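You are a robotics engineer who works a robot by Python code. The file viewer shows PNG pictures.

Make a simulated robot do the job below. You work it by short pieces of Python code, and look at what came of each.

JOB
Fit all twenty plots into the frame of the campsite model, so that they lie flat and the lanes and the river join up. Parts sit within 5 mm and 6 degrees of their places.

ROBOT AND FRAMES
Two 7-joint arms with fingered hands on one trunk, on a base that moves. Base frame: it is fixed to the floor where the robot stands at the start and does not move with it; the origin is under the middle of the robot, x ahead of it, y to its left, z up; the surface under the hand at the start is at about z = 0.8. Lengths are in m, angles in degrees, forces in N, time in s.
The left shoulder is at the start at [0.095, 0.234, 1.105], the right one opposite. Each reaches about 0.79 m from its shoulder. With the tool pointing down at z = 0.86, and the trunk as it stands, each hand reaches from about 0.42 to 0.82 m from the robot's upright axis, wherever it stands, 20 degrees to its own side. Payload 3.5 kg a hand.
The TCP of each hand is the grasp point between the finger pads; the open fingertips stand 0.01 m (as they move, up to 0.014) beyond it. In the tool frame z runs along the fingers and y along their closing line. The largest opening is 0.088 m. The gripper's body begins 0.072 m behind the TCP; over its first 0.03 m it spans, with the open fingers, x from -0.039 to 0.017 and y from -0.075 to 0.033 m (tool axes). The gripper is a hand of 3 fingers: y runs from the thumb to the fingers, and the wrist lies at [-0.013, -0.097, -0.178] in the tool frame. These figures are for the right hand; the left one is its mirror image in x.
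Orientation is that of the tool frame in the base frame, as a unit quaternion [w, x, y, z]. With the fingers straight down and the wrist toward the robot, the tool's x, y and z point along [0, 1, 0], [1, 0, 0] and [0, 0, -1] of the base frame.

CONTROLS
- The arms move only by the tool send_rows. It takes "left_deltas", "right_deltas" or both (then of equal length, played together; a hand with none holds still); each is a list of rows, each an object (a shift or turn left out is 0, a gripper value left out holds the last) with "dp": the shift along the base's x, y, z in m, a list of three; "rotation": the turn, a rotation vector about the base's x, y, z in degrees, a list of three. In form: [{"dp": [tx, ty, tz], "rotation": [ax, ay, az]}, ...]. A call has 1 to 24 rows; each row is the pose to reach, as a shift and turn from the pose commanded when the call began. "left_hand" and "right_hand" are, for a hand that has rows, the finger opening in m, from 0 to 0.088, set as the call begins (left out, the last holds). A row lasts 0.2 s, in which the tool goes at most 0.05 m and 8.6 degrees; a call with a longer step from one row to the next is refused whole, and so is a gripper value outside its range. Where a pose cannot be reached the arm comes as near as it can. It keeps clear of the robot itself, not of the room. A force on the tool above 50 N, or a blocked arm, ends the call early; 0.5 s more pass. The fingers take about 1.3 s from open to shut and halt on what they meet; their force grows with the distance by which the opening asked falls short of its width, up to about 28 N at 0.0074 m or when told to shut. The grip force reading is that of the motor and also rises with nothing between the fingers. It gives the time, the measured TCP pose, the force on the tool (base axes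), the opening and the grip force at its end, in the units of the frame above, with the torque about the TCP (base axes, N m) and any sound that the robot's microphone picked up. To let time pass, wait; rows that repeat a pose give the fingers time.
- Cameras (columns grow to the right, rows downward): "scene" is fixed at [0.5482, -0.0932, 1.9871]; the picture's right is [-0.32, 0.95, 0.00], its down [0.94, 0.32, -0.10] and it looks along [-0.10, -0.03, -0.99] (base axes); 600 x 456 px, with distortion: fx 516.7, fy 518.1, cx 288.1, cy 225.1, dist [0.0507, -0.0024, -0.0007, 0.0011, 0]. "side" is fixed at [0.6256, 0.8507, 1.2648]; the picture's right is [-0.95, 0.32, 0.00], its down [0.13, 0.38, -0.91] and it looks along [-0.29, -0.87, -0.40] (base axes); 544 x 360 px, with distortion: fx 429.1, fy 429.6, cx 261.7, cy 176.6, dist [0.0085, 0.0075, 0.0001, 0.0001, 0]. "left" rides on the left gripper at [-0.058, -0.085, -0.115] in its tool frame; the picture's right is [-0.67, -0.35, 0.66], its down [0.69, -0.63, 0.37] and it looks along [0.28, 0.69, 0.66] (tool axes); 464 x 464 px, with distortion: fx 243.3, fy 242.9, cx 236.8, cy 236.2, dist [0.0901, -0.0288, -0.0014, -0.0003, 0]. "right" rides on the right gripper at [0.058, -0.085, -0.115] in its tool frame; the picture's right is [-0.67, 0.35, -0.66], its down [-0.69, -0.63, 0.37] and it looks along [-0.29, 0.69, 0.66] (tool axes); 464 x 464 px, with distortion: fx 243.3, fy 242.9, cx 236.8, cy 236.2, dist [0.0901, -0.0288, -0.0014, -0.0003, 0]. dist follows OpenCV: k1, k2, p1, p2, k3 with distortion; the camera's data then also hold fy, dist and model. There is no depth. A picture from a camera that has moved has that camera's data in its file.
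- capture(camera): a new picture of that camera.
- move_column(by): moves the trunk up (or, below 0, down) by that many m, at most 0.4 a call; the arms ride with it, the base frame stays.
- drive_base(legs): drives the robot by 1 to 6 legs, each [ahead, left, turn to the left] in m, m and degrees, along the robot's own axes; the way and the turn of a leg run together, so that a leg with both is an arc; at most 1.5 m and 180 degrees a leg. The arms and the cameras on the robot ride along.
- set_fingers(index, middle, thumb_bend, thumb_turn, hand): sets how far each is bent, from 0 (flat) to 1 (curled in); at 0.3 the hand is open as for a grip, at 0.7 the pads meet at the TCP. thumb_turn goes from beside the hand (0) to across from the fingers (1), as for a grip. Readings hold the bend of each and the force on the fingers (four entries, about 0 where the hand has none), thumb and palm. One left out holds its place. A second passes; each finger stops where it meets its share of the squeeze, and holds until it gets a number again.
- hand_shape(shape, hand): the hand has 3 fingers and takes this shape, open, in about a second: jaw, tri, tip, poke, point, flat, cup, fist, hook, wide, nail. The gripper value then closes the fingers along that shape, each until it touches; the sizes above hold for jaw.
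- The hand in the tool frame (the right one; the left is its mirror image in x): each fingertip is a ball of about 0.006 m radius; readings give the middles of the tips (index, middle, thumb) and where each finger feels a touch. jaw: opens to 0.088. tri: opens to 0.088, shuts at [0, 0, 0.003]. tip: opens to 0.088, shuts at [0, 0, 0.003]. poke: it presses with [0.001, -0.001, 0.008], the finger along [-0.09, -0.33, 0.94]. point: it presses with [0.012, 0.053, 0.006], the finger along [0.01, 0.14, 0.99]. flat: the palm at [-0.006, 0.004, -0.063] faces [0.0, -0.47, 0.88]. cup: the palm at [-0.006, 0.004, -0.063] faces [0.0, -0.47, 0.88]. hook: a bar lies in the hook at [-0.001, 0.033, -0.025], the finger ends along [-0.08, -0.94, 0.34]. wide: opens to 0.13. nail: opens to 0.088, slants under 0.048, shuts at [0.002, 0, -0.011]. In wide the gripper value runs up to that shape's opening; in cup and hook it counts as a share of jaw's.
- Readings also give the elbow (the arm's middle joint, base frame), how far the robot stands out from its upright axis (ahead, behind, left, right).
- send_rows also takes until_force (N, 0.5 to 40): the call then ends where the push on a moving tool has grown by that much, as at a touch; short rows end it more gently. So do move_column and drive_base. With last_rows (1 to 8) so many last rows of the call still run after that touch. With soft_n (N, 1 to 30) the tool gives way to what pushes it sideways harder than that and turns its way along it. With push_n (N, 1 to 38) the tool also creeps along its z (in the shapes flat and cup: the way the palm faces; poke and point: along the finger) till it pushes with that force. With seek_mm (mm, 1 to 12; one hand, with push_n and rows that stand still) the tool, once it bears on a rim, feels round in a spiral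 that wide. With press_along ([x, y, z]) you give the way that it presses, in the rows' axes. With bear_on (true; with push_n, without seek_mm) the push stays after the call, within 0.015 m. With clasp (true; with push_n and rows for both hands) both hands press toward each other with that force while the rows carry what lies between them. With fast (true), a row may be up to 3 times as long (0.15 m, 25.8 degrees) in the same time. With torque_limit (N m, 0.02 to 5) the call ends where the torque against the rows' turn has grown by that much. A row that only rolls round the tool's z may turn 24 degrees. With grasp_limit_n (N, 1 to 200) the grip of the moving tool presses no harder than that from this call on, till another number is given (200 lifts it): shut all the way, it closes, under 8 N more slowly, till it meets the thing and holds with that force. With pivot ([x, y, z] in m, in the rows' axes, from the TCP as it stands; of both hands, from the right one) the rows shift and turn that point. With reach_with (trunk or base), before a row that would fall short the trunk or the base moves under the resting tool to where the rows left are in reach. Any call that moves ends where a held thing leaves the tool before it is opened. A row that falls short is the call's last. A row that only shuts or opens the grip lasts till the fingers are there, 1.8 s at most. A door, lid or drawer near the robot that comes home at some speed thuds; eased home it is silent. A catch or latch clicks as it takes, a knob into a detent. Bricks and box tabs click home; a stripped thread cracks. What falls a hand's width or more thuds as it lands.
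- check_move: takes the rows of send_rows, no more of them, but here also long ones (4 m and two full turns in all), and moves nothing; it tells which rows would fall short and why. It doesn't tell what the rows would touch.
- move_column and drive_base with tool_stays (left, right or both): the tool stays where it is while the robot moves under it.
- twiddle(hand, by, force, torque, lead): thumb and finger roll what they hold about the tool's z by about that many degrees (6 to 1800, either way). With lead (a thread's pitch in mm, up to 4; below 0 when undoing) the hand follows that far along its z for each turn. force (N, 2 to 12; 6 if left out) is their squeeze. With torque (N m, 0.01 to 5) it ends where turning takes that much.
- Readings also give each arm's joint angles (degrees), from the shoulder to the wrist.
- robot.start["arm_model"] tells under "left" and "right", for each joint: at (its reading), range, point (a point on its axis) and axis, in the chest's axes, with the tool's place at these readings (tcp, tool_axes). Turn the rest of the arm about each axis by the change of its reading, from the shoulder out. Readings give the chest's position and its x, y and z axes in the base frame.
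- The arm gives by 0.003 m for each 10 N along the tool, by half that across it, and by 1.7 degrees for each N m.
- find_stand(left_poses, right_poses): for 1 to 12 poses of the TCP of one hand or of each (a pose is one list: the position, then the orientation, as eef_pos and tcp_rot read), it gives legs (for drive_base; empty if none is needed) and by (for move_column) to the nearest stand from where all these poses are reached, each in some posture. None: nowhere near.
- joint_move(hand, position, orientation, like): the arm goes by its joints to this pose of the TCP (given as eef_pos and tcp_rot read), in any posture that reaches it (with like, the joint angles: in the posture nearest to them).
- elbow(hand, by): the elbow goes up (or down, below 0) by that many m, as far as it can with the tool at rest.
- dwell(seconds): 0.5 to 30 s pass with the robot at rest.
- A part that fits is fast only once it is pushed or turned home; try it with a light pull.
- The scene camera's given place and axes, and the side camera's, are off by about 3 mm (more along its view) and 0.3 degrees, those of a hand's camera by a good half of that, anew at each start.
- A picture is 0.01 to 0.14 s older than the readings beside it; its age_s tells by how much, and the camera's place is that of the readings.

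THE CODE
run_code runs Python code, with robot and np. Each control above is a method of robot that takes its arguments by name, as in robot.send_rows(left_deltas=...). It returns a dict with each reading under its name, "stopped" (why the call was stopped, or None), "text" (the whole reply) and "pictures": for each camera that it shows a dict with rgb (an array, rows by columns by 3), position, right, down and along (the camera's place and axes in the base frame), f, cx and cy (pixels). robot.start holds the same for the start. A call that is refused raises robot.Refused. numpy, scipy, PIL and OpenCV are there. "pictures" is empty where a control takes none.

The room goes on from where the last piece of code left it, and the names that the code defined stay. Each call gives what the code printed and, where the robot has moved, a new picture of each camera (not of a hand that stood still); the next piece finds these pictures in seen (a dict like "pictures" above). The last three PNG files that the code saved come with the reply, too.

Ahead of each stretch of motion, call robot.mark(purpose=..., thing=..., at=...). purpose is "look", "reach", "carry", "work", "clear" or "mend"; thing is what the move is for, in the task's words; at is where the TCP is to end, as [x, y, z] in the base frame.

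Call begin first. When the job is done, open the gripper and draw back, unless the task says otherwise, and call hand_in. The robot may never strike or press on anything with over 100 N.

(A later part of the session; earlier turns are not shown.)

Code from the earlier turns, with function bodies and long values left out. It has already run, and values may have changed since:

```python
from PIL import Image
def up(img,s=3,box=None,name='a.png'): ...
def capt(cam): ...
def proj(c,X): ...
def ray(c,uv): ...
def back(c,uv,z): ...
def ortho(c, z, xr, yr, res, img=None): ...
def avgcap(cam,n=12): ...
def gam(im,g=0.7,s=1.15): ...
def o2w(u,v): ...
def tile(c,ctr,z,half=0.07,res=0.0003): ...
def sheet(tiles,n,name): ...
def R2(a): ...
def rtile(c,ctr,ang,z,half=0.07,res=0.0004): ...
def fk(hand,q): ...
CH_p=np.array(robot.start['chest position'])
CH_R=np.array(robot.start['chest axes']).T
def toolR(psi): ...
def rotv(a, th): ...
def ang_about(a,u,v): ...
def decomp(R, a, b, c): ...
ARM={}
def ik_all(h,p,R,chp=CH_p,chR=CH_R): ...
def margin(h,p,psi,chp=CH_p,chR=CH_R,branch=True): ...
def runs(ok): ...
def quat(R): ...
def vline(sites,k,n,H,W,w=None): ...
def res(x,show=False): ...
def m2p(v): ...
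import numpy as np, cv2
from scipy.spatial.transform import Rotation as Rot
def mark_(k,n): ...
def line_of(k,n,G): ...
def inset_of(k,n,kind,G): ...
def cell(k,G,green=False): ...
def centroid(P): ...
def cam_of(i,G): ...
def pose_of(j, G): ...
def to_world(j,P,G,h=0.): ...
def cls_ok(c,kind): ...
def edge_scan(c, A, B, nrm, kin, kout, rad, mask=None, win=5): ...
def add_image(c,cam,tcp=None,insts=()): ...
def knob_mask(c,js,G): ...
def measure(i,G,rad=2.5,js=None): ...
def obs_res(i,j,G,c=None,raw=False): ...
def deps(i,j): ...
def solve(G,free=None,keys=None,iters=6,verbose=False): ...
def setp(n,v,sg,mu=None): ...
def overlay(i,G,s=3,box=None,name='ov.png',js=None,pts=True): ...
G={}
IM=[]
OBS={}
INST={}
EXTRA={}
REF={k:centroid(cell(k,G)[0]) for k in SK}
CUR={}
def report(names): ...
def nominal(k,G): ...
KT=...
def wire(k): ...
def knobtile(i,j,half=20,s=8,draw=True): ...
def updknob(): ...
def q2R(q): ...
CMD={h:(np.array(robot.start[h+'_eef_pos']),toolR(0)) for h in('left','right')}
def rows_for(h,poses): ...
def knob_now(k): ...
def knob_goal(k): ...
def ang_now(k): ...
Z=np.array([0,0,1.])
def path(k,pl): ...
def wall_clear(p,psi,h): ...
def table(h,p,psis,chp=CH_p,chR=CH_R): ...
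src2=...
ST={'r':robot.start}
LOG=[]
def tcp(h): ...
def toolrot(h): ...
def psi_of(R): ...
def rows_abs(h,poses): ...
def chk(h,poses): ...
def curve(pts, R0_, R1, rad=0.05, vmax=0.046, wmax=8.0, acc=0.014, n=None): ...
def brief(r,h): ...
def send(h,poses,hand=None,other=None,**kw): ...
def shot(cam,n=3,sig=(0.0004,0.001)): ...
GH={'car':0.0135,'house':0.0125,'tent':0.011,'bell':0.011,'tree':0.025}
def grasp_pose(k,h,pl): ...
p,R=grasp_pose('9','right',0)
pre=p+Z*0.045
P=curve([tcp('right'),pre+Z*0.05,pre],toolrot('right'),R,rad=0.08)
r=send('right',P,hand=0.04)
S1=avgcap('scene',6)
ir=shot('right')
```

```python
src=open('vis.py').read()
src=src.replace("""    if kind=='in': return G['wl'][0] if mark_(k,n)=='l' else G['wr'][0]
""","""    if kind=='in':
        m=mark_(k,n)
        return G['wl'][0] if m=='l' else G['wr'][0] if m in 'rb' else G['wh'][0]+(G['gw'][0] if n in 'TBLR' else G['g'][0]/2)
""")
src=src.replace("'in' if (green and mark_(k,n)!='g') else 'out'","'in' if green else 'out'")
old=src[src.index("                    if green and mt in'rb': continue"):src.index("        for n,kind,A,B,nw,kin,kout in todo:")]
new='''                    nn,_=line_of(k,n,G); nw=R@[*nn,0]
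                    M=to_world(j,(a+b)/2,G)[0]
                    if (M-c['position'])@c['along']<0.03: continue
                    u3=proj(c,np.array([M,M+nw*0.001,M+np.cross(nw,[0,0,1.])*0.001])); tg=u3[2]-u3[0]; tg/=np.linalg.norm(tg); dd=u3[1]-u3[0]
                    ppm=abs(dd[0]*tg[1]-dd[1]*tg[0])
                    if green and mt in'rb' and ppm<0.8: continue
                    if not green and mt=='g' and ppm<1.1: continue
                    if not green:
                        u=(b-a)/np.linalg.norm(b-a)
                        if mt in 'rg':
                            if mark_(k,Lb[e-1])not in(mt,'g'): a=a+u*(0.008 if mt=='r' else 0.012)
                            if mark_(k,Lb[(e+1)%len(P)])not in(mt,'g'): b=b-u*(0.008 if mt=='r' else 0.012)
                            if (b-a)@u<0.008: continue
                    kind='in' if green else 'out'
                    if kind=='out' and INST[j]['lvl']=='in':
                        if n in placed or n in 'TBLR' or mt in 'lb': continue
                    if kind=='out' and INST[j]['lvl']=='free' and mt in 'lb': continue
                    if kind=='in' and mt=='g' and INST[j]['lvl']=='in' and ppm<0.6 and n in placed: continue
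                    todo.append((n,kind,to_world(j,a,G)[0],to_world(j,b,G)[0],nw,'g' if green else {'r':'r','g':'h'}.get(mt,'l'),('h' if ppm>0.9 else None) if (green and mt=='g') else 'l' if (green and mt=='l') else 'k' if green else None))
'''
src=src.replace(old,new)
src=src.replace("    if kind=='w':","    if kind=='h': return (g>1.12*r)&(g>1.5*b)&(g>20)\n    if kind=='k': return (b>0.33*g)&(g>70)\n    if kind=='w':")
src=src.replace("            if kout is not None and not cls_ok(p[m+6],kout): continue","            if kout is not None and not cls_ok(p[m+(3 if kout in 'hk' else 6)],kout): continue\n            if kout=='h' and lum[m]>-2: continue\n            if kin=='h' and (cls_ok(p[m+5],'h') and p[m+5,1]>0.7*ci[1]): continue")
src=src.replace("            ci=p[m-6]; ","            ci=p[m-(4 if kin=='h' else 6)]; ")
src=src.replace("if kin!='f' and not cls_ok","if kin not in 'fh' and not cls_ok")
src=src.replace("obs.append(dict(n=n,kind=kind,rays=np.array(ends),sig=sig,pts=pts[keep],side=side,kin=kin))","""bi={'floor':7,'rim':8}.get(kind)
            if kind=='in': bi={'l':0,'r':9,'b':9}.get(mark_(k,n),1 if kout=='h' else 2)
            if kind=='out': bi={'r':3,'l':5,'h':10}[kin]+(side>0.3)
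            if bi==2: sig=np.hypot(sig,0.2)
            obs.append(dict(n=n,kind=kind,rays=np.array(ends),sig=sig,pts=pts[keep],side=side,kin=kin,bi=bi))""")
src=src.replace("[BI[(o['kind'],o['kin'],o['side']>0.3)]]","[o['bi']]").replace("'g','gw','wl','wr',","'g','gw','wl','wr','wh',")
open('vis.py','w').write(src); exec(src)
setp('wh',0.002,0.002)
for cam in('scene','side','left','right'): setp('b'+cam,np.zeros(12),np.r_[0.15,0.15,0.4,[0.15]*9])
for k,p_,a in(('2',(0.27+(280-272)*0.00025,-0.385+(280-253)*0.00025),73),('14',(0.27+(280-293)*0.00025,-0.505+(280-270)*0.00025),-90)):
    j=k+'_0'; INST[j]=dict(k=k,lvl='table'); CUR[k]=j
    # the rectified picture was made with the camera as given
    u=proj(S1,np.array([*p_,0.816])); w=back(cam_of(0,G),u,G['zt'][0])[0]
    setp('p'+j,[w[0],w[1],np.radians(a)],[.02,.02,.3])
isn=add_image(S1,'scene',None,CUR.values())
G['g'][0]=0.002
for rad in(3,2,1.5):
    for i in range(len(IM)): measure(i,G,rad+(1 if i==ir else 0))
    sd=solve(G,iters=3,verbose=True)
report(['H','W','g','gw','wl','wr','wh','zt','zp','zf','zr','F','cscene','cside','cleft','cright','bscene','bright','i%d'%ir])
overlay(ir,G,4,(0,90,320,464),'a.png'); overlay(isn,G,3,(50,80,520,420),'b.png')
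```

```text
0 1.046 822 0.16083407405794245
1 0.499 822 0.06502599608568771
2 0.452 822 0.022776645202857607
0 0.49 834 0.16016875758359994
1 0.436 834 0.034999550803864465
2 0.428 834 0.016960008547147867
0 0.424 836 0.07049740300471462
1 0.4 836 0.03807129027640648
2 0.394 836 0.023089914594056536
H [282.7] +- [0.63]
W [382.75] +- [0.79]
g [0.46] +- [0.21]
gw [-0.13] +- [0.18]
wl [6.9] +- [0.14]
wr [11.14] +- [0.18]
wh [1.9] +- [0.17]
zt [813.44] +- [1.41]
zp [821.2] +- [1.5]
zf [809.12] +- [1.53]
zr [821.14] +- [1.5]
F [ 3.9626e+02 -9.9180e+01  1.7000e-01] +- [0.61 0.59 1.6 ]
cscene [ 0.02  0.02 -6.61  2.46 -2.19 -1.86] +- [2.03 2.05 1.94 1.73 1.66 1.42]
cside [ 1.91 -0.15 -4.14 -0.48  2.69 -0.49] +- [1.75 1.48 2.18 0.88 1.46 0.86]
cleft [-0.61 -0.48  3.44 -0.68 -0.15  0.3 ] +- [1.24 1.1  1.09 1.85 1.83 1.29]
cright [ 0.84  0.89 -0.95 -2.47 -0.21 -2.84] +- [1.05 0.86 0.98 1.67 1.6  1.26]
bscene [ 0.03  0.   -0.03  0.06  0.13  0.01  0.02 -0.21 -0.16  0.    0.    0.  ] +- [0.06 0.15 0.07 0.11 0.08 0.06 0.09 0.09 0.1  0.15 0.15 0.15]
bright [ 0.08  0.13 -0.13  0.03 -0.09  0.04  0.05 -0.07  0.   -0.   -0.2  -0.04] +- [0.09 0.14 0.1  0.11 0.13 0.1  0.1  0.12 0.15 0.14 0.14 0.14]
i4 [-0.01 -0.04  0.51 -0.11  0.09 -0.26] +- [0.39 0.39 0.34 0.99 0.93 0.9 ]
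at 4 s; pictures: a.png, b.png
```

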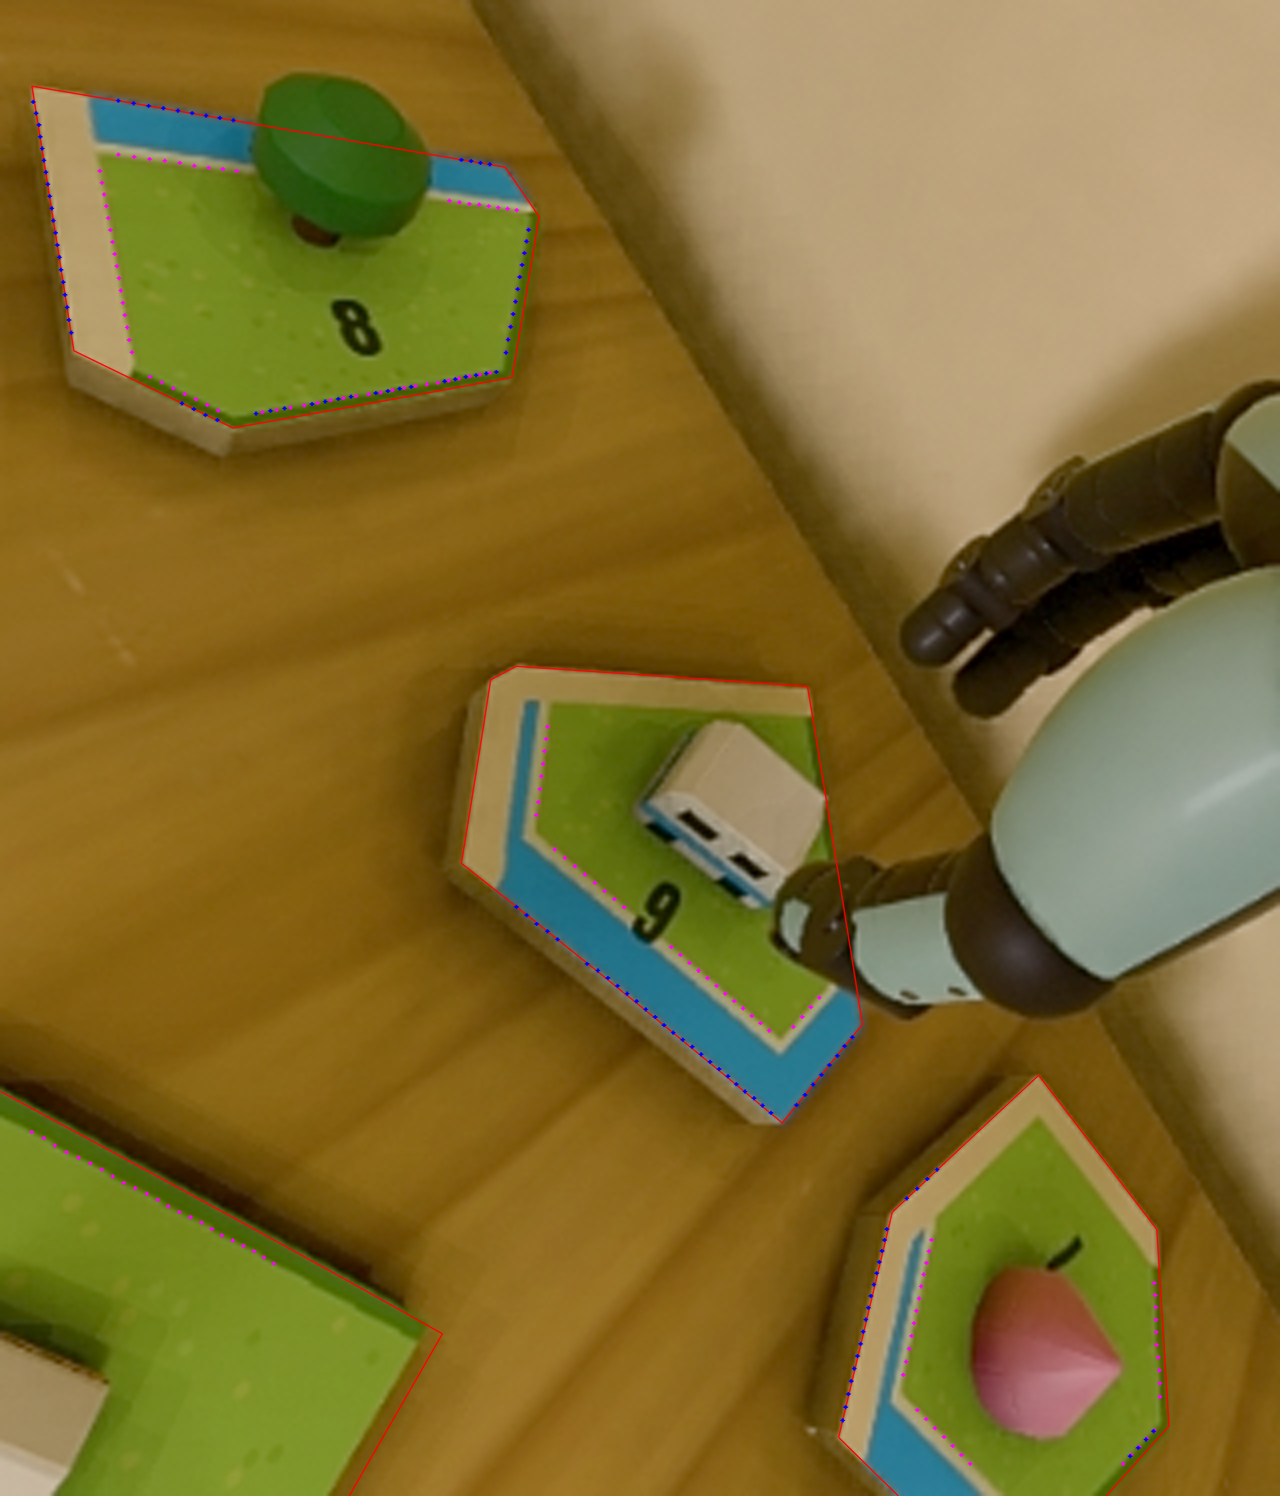

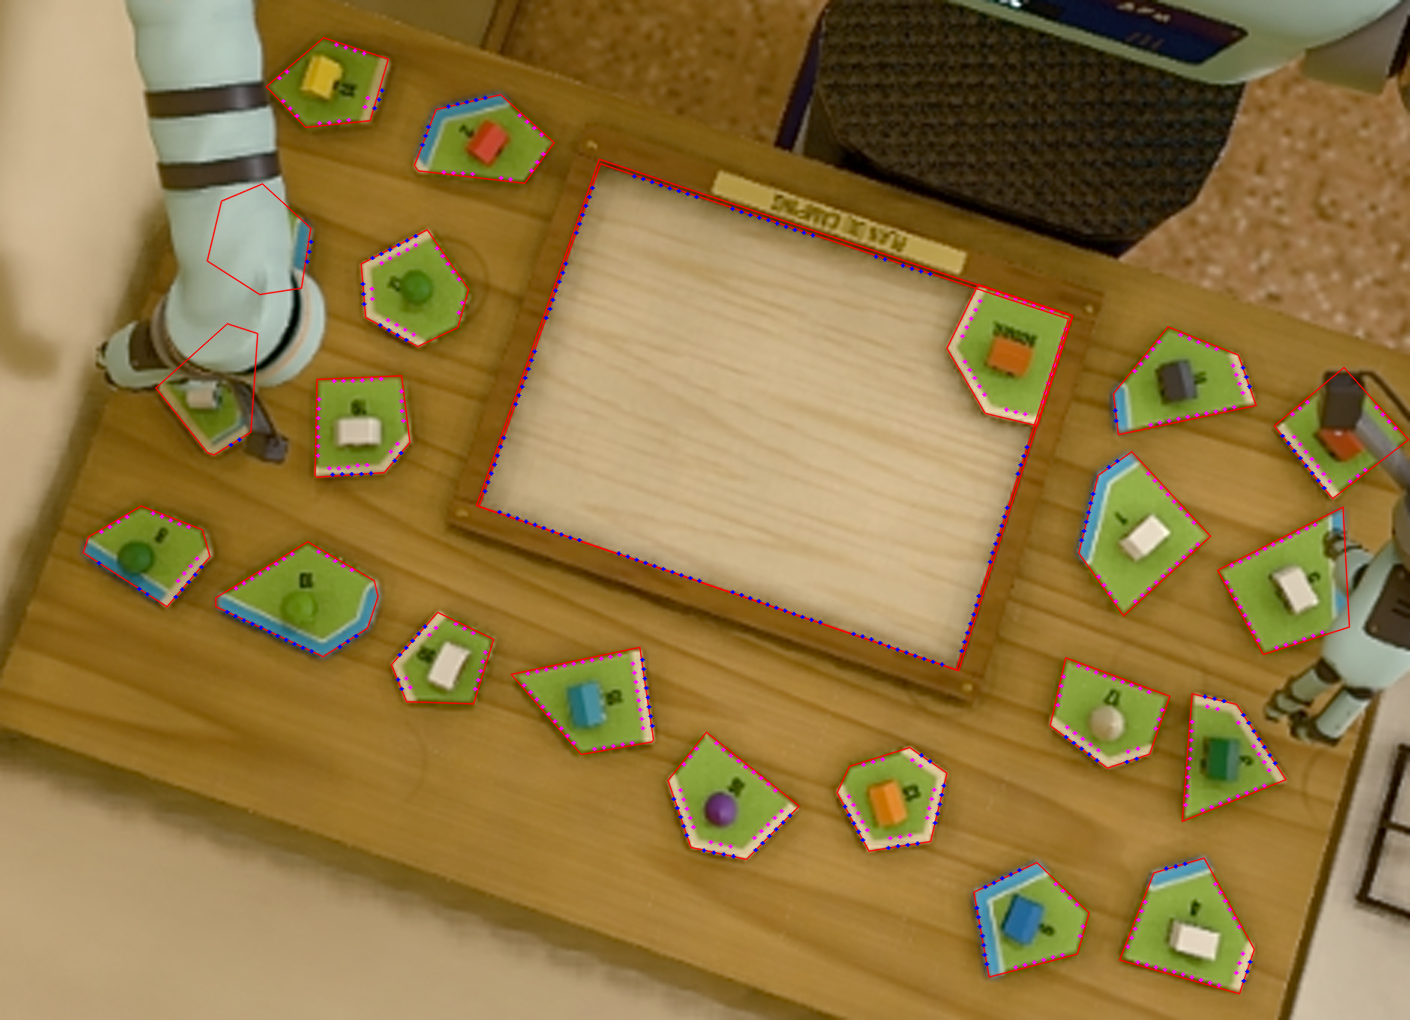

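```python
src=open('vis.py').read()
src=src.replace("G['wh'][0]+(G['gw'][0] if n in 'TBLR' else G['g'][0]/2)","(G['gw'][0] if n in 'TBLR' else G['wh'][0]+G['g'][0]/2)")
src=src.replace("if not green and mt=='g' and ppm<1.1: continue","if not green and mt=='g' and (ppm<1.1 or n in 'TBLR'): continue")
src=src.replace("('h' if ppm>0.9 else None) if (green and mt=='g')","('h' if (ppm>0.9 and n not in 'TBLR') else None) if (green and mt=='g')")
src=src.replace("            if kin=='h' and (cls_ok","            if kin=='h' and ci[1]>0.8*p[max(m-40,0):m,1].max(): continue\n            if kin=='h' and (cls_ok")
src=src.replace("            if kind=='out' and (c['position']-M)@nw>0:","            if (kind=='out' or (kind=='in' and n in 'TBLR')) and (c['position']-M)@nw>0:")
src=src.replace("            if bi==2: sig","            if kind=='in' and n in 'TBLR': bi=12+(side>0.3)\n            if bi==2: sig")
open('vis.py','w').write(src); exec(src)
for cam in('scene','side','left','right'): setp('b'+cam,np.zeros(14),np.r_[0.15,0.15,0.4,[0.15]*11])
for rad in(2,1.5):
    for i in range(len(IM)): measure(i,G,rad+(1 if i==ir else 0))
    sd=solve(G,iters=4,verbose=False)
report(['H','W','g','gw','wl','wr','wh','zt','zp','zf','zr','F','cscene','cside','cleft','cright','bscene','bright','i%d'%ir])
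def tipview(i,s=8,box=(205,225,285,345)):
    c=cam_of(i,G); x0,y0,x1,y1=box; im=cv2.resize(gam(c['rgb'],0.5)[y0:y1,x0:x1],None,fx=s,fy=s,interpolation=cv2.INTER_CUBIC)
    c0=dict(IM[i]); kk='i%d'%i; keep=G[kk].copy(); G[kk][:]=0; c=cam_of(i,G); G[kk][:]=keep
    for t in IM[i]['tips']:
        X=IM[i]['tcp']+IM[i]['R']@t; v=X-c['position']; v/=np.linalg.norm(v); a=np.cross(v,Z); a/=np.linalg.norm(a); b=np.cross(v,a)
        an=np.linspace(0,2*np.pi,40); u=proj(c,X+0.006*(np.outer(np.cos(an),a)+np.outer(np.sin(an),b)))
        cv2.polylines(im,[(((u-[x0,y0]+0.5)*s-0.5)*16).round().astype(np.int32)],True,(255,0,0),1,cv2.LINE_AA,4)
    return im
Image.fromarray(tipview(ir,9,(175,215,275,345))).save('a.png')
overlay(ir,G,4,(0,90,320,464),'b.png')
```

```text
H [281.97] +- [0.63]
W [382.07] +- [0.79]
g [0.79] +- [0.16]
gw [0.41] +- [0.17]
wl [7.09] +- [0.14]
wr [11.36] +- [0.17]
wh [2.17] +- [0.1]
zt [813.22] +- [1.4]
zp [820.8] +- [1.46]
zf [809.26] +- [1.53]
zr [820.51] +- [1.49]
F [ 3.9644e+02 -9.9190e+01  2.0000e-02] +- [0.61 0.59 1.59]
cscene [-0.43  0.33 -6.71  2.74 -1.78 -1.68] +- [1.98 2.   1.94 1.68 1.62 1.41]
cside [ 2.25 -0.64 -4.43 -1.36  2.47 -0.02] +- [1.74 1.48 2.16 0.94 1.44 0.85]
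cleft [-0.66 -0.42  3.55 -0.76  0.05  0.23] +- [1.24 1.07 1.07 1.77 1.8  1.27]
cright [ 0.77  1.03 -0.92 -2.53 -0.25 -2.61] +- [1.05 0.86 0.98 1.67 1.6  1.26]
bscene [ 0.02  0.    0.04 -0.05  0.07 -0.    0.   -0.05 -0.1   0.    0.    0.
 -0.1  -0.  ] +- [0.06 0.15 0.06 0.1  0.08 0.06 0.09 0.09 0.1  0.15 0.15 0.15 0.07 0.09]
bright [ 0.06  0.12 -0.06 -0.01 -0.1   0.01  0.03 -0.03  0.    0.    0.05 -0.18
  0.   -0.02] +- [0.09 0.13 0.1  0.11 0.13 0.1  0.1  0.12 0.15 0.14 0.12 0.12 0.15 0.12]
i4 [-0.01 -0.04  0.52 -0.07  0.05 -0.2 ] +- [0.39 0.39 0.34 0.99 0.92 0.9 ]
at 4 s; pictures: a.png, b.png
```

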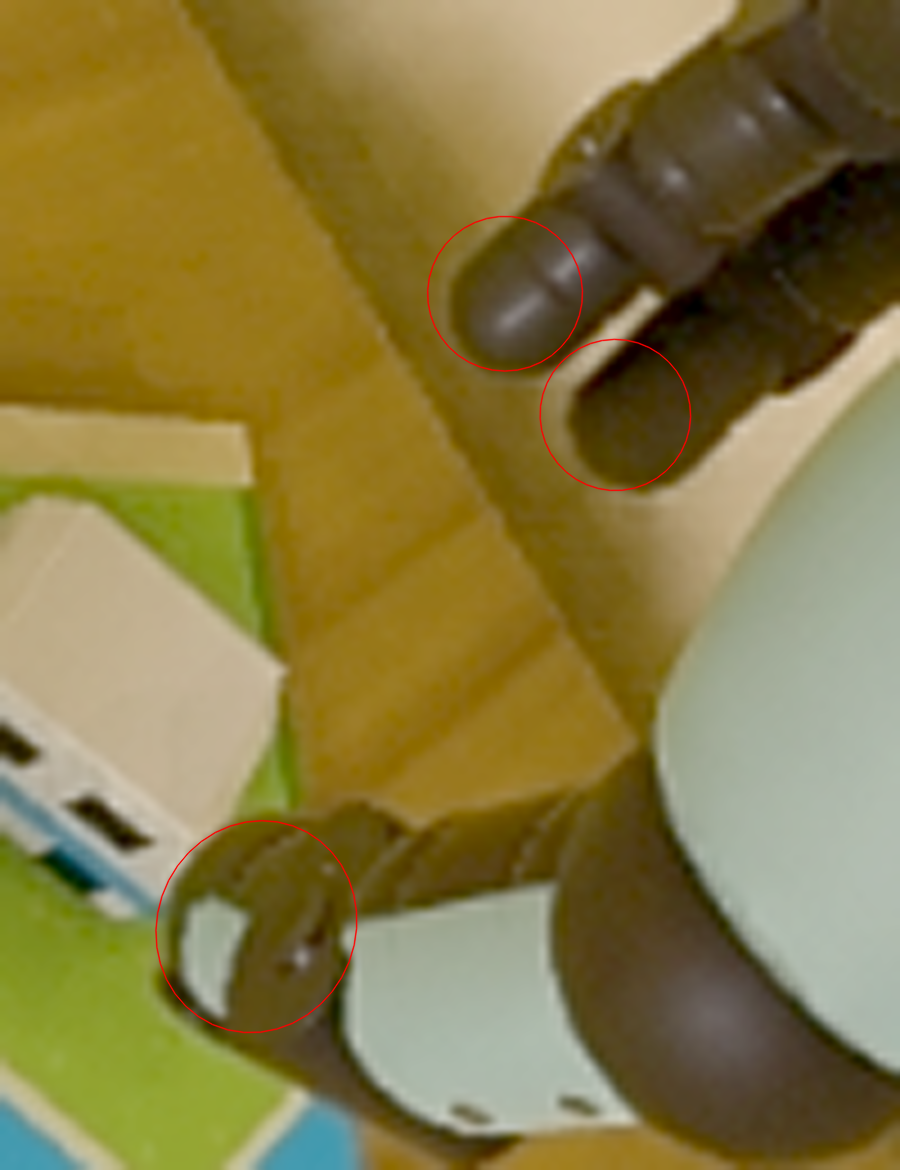

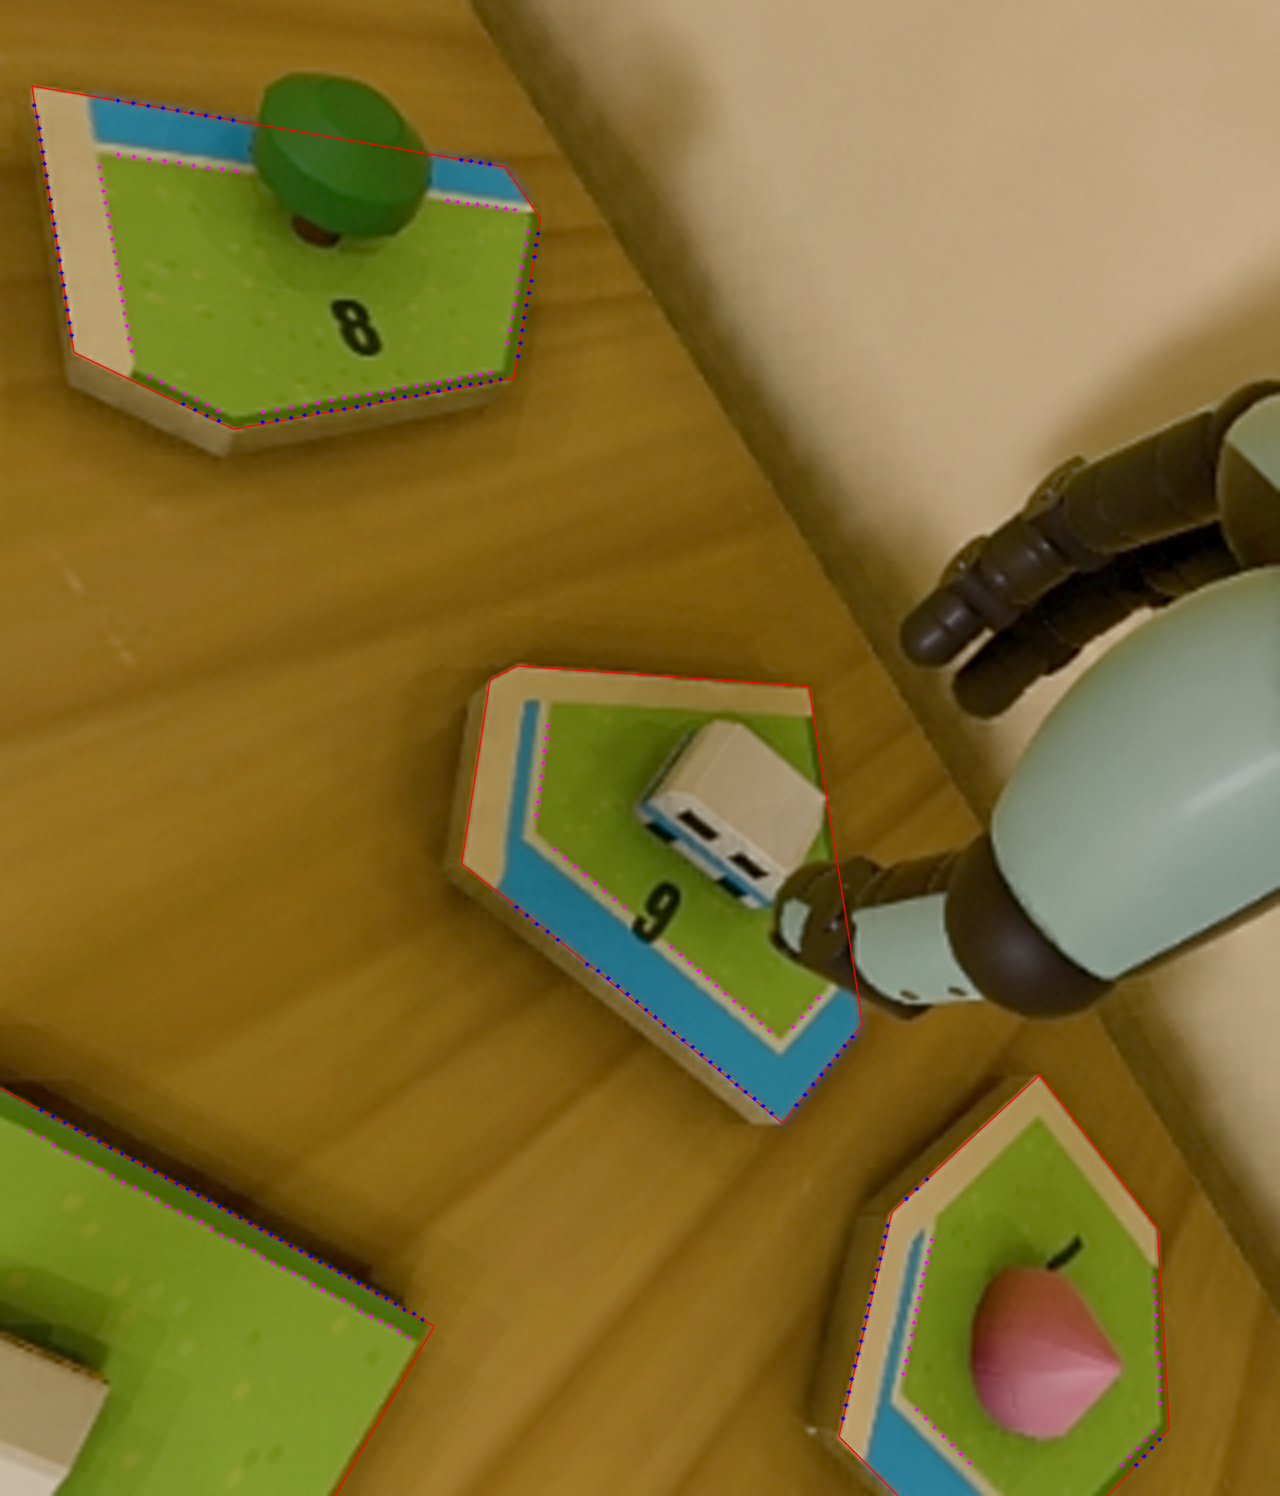

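```python
def boxview(i,j,s=7,half=75,th=0.012):
    c=cam_of(i,G); k=INST[j]['k']; u=proj(c,to_world(j,REF[k],G))[0].round().astype(int)
    im=cv2.copyMakeBorder(gam(c['rgb'],0.55),300,300,300,300,0)[u[1]-half+300:u[1]+half+300,u[0]-half+300:u[0]+half+300]
    im=cv2.resize(im,None,fx=s,fy=s,interpolation=cv2.INTER_CUBIC); P_,_=cell(k,G)
    for h,col in((0,(255,0,0)),(-th,(0,0,255))):
        for p in((proj(c,to_world(j,P_,G,h))-u+half+0.5)*s-0.5): cv2.circle(im,tuple(int(v) for v in (p*16).round()),32,col,-1,cv2.LINE_AA,4)
    return im
sheet([boxview(ir,'8_0',6),boxview(ir,'9_0',6),boxview(ir,'7_0',6),boxview(1,'4_0',10,45)],2,'a.png')
import copy
Gs=copy.deepcopy(G); Es=dict(EXTRA); EXTRA.clear()
sd=solve(G,iters=4); report(['H','W','g','gw','wl','wr','wh']); print((G['pA_0']-nominal('A',G))*1000)
EXTRA['A']=Es['A']; sd=solve(G,iters=4); report(['H','W','g','gw','wl','wr','wh'])
G.update(Gs); EXTRA.update(Es)
for i in range(len(IM)):
    rr=np.concatenate([obs_res(i,j,G,raw=True) for j in IM[i]['insts'] if OBS.get((i,j))]); print(i,IM[i]['cam'],len(rr),rr.std().round(3))
```

```text
H [281.89] +- [0.66]
W [382.13] +- [0.82]
g [1.] +- [0.4]
gw [0.04] +- [0.66]
wl [7.19] +- [0.23]
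wr [11.47] +- [0.25]
wh [2.17] +- [0.1]
[ 0.12518235 -0.81267593  1.49351981]
H [282.01] +- [0.65]
W [382.12] +- [0.81]
g [0.76] +- [0.22]
gw [0.48] +- [0.37]
wl [7.07] +- [0.15]
wr [11.34] +- [0.18]
wh [2.17] +- [0.1]
0 scene 246 0.135
1 side 122 0.104
2 left 94 0.097
3 right 76 0.082
4 right 48 0.085
5 scene 252 0.11
at 4 s; pictures: a.png
```

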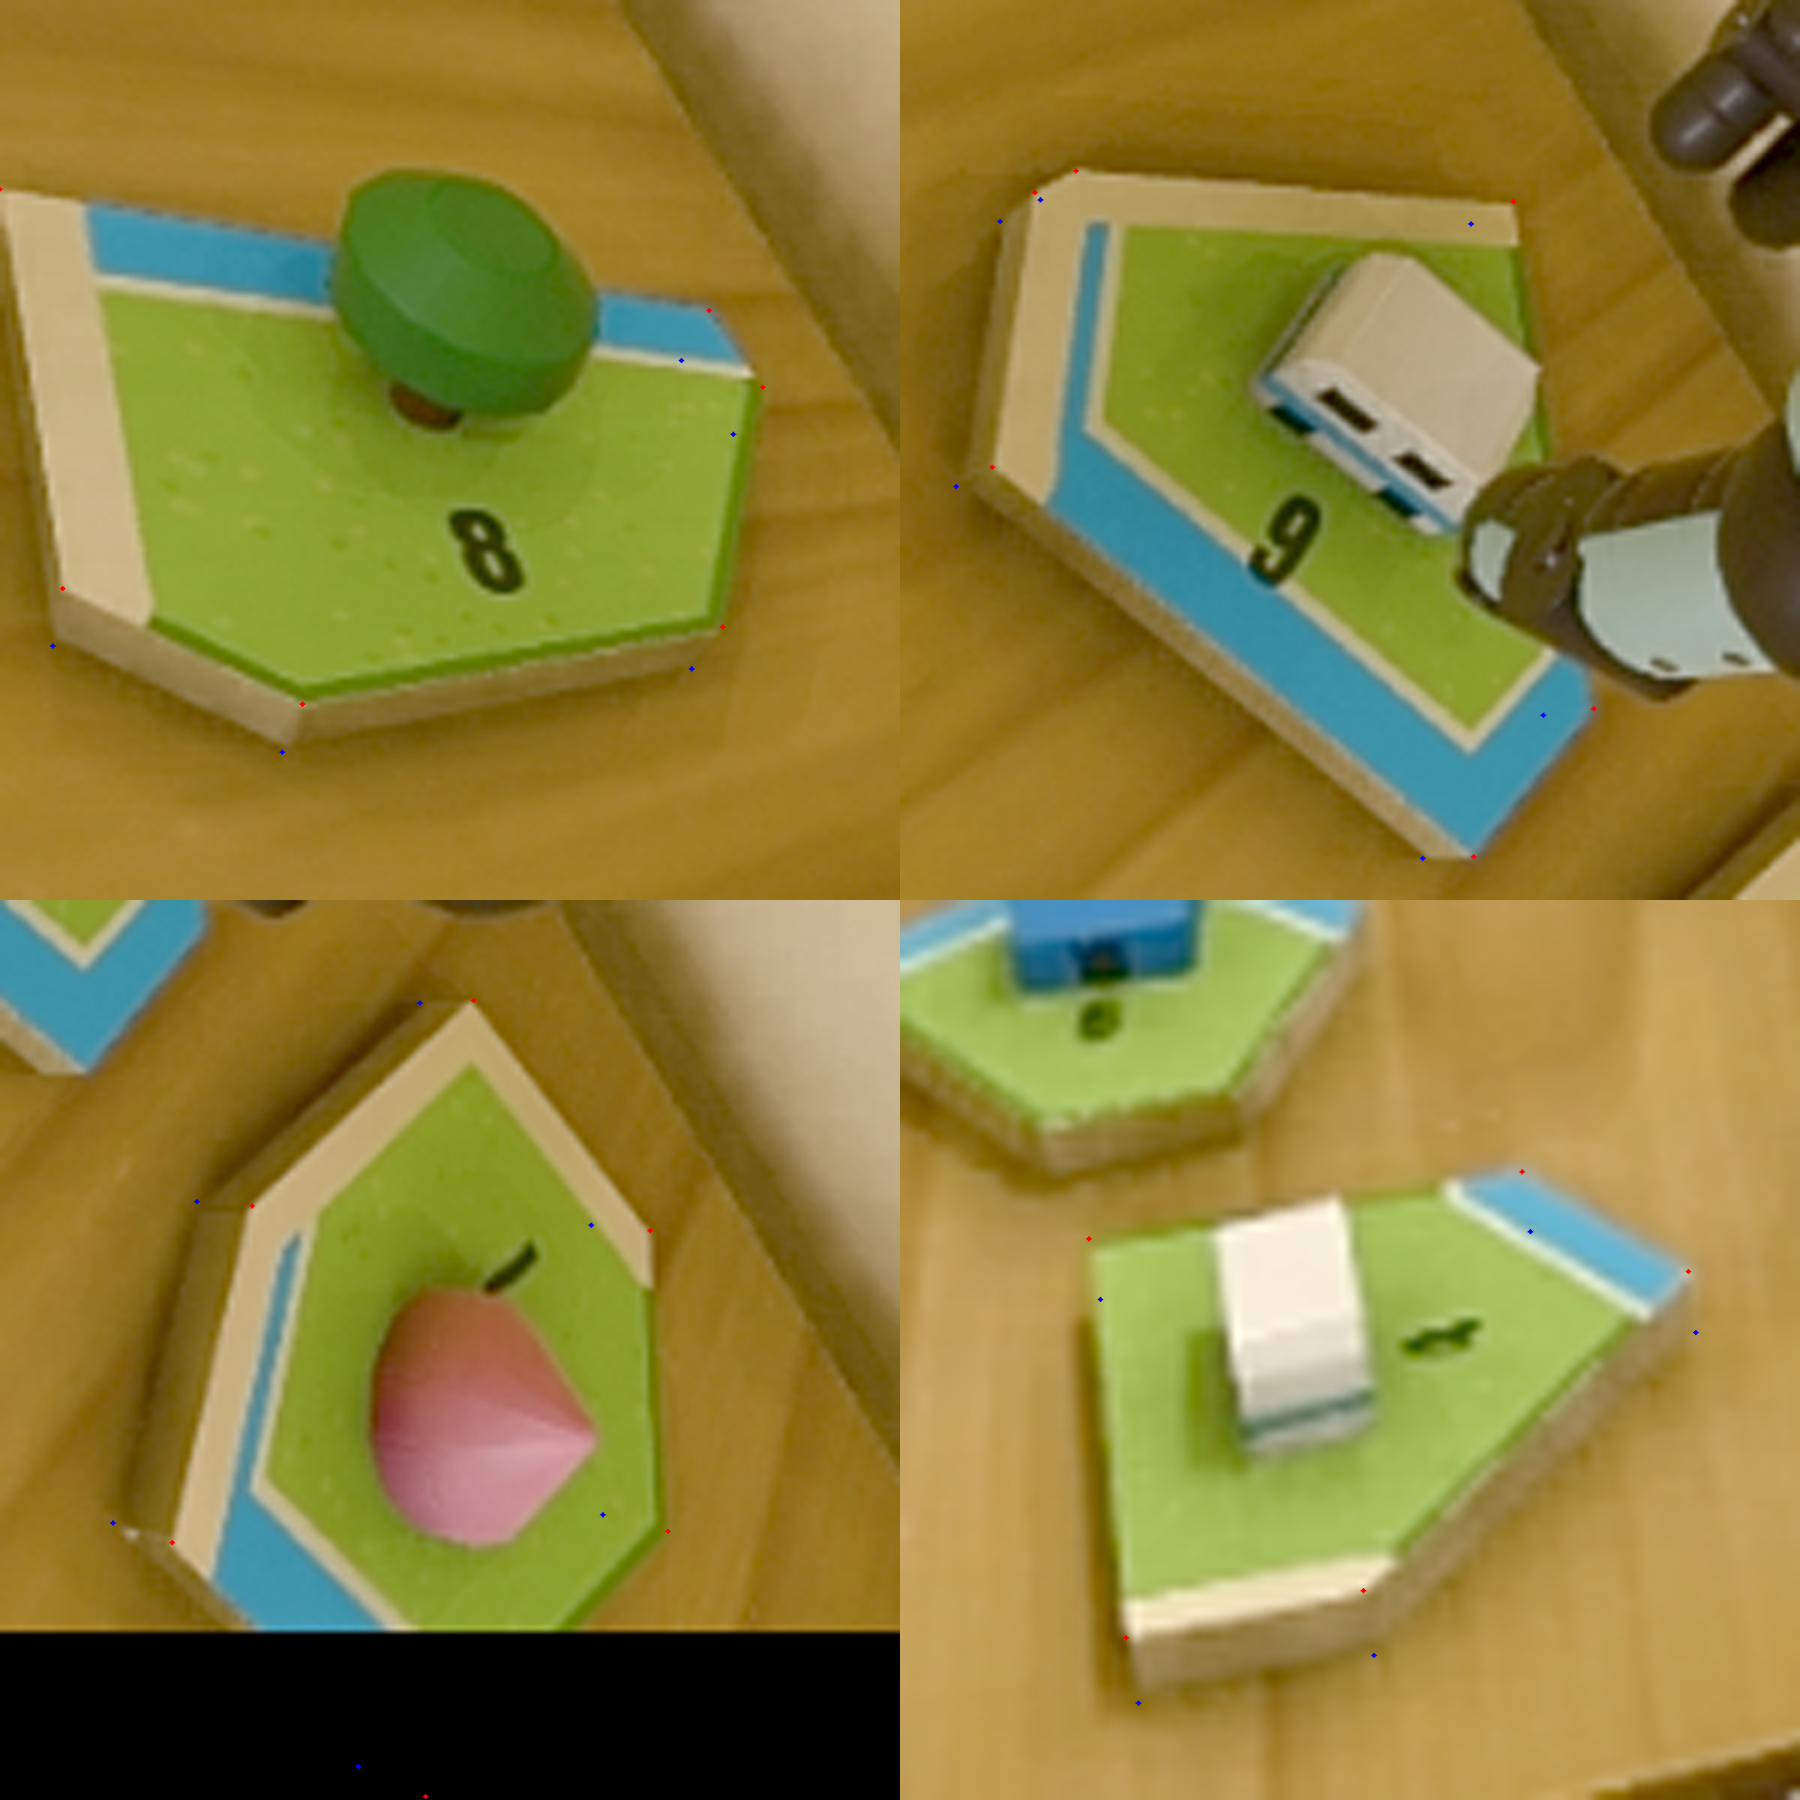

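```python
src2=open('mot.py').read()
src2=src2.replace("ST={'r':robot.start}; LOG=[]\n","")
src2=src2.replace("    r=robot.send_rows(**a,**kw); ST['r']=r;","""    r=robot.send_rows(**a,**kw); ST['r']=r
    for hh in('left','right'):
        if hh+'_deltas' in a:
            d=a[hh+'_deltas'][-1]; CMD[hh]=(CMD[hh][0]+d['dp'],Rot.from_rotvec(d['rotation'],degrees=True).as_matrix()@CMD[hh][1])
            if r['stopped']: CMD[hh]=(tcp(hh),toolrot(hh))
   """)
src2=src2.replace("'F',r[h+'_force']","'err',((tcp(h)-CMD[h][0])*1000).round(1),Rot.from_matrix(toolrot(h)@CMD[h][1].T).as_rotvec(degrees=True).round(2),'F',r[h+'_force']").replace("'elb',r[h+'_elbow']","'elb',r[h+'_elbow'],'out',r['stands out'][3]")
open('mot.py','w').write(src2); exec(src2)
CMD['right']=(pre.copy(),R.copy())
updknob()
p,R=grasp_pose('9','right',0); print(p,psi_of(R),tcp('right'))
P=curve([tcp('right'),p+Z*0.025,p],toolrot('right'),R,rad=0.015,acc=0.008)
print(len(P))
r=send('right',P)
ig0=shot('right'); measure(ig0,G,3); sd=solve(G,iters=3); measure(ig0,G,1.5); sd=solve(G,iters=3); updknob()
report(['g','zt','cright','i%d'%ig0])
p2,R2_=grasp_pose('9','right',0); print('wanted',p2,'at',tcp('right'))
overlay(ig0,G,4,(100,150,340,420),'a.png')
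```

```text
[ 0.52078566 -0.51512495  0.82672472] -70.29555737104842 [ 0.5193 -0.5097  0.8771]
6
t=5.6 stopped: None | right [0.5211, -0.5163, 0.8269] psi -70.77 err [-0.1 -0.6  2.6] [ 0.    0.   -0.39] F [0.6, 0.1, 0.0] gap 0.0395 grip 0.0 q [85, 88, -97, 96, -145, 82, -92] elb [0.2296, -0.5019, 1.1442] out 0.573 {}
g [0.84] +- [0.15]
zt [812.52] +- [1.35]
cright [ 0.8   0.63 -0.89 -2.84 -0.96 -2.28] +- [1.03 0.78 0.95 1.56 1.49 1.21]
i6 [ 0.32 -0.08  0.56  0.06 -0.69 -0.27] +- [0.28 0.29 0.28 0.94 0.77 0.76]
wanted [ 0.52080592 -0.51529263  0.8260205 ] at [ 0.5211 -0.5163  0.8269]
at 6 s; pictures: scene, right, side, a.png
```

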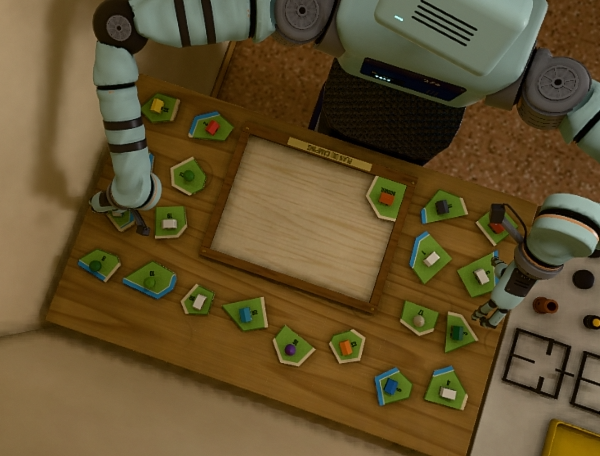

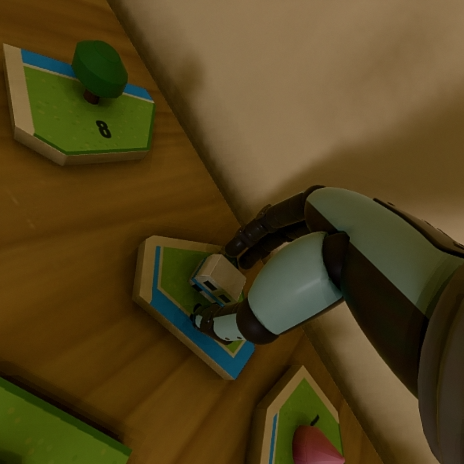

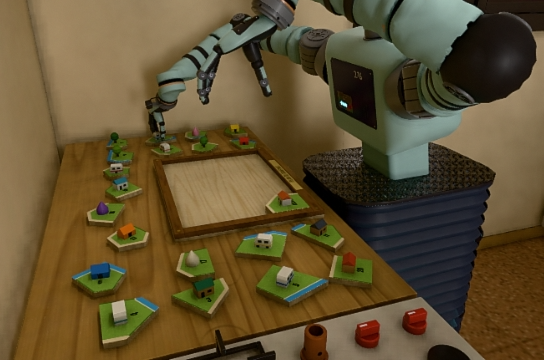

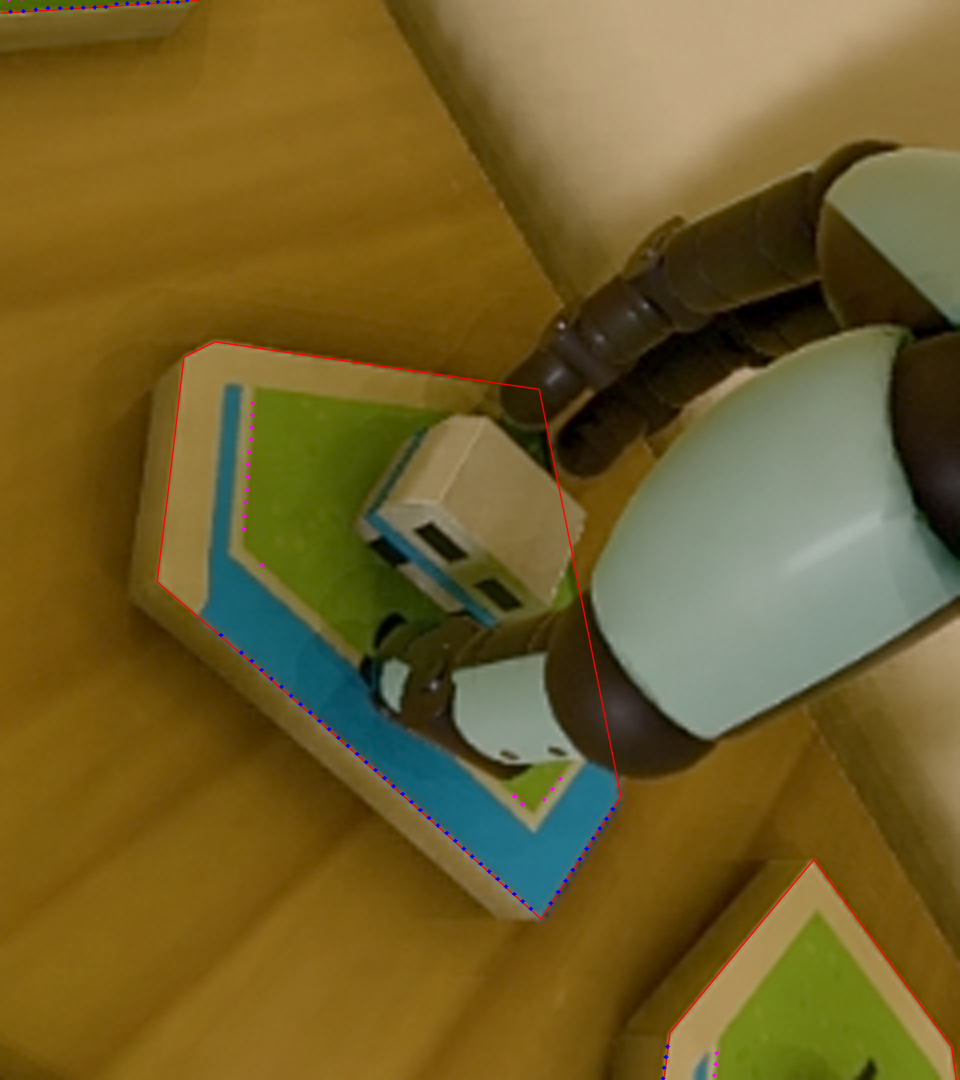

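```python
im=IM[ig0]['rgb']
for nm,(u,v) in dict(lane=(190,480),lane2=(350,375),table=(100,450),table2=(400,330),green=(300,480),green2=(400,590),blue=(300,660),side=(145,500),bank=(238,480)).items(): print(nm,im[150+v//4,100+u//4])
src=open('vis.py').read()
src=src.replace("if kind=='l': return (r>=0.99*g)&(g>1.03*b)&(b>0.42*r)&(r>95)","if kind=='l': return (r>=0.99*g)&(g>1.03*b)&(b>0.27*r)&(r>50)")
src=src.replace("(g>45)&(r>0.5*g)","(g>28)&(r>0.5*g)").replace("(g>1.1*r)&(b>50)","(g>1.1*r)&(b>30)").replace("return (b>0.33*g)&(g>70)","return (b>0.22*g)&(g>40)").replace("(g>1.5*b)&(g>20)","(g>1.5*b)&(g>12)")
open('vis.py','w').write(src); exec(src)
def hold(h): return [(tcp(h),toolrot(h))]
r=send('right',hold('right'),hand=0.0,grasp_limit_n=12)
print({k:v for k,v in r.items() if k.startswith('right')})
```

```text
lane [99 75 29]
lane2 [92 70 22]
table [52 31  1]
table2 [56 33  0]
green [49 59  3]
green2 [16 23  0]
blue [ 3 46 58]
side [56 40  7]
bank [78 76 44]
t=7.1 stopped: None | right [0.5212, -0.5164, 0.8271] psi -70.66 err [ 0.  -0.7  2.8] [ 0.    0.   -0.28] F [-0.2, 0.6, 0.6] gap 0.0133 grip 11.2 q [85, 88, -97, 96, -145, 82, -92] elb [0.2296, -0.5019, 1.1442] out 0.573 {}
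{'right_eef_pos': [0.5212, -0.5164, 0.8271], 'right_tcp_rot': [0.0, 0.986, 0.168, 0.0], 'right_force': [-0.2, 0.6, 0.6], 'right_mean force': [0.0, -0.05, 0.22], 'right_moment': [0.0, 0.01, 0.02], 'right_finger_gap': 0.0133, 'right_grasp_force': 11.2, 'right_shape': 'jaw', 'right_bend': [0.65, 0.65, 0.61, 1.0], 'right_finger forces': [0.9, 0.5, 0.1, 0.0, 1.7, 0.1], 'right_fingertips': [[0.0047, 0.0109, 0.004], [-0.0091, 0.011, 0.0036], [0.0004, -0.0163, 0.0037]], 'right_touch': [[0.0052, 0.0057, 0.0044], [-0.0089, 0.007, 0.0048], [0.0001, -0.0119, 0.0032]], 'right_joint angles': [85.2, 87.8, -97.4, 95.8, -144.8, 82.0, -92.0], 'right_elbow': [0.2296, -0.5019, 1.1442], "right joints allow a turn about the tool's z of": [100.0, -60.0]}
at 7 s; pictures: scene, right, side
```

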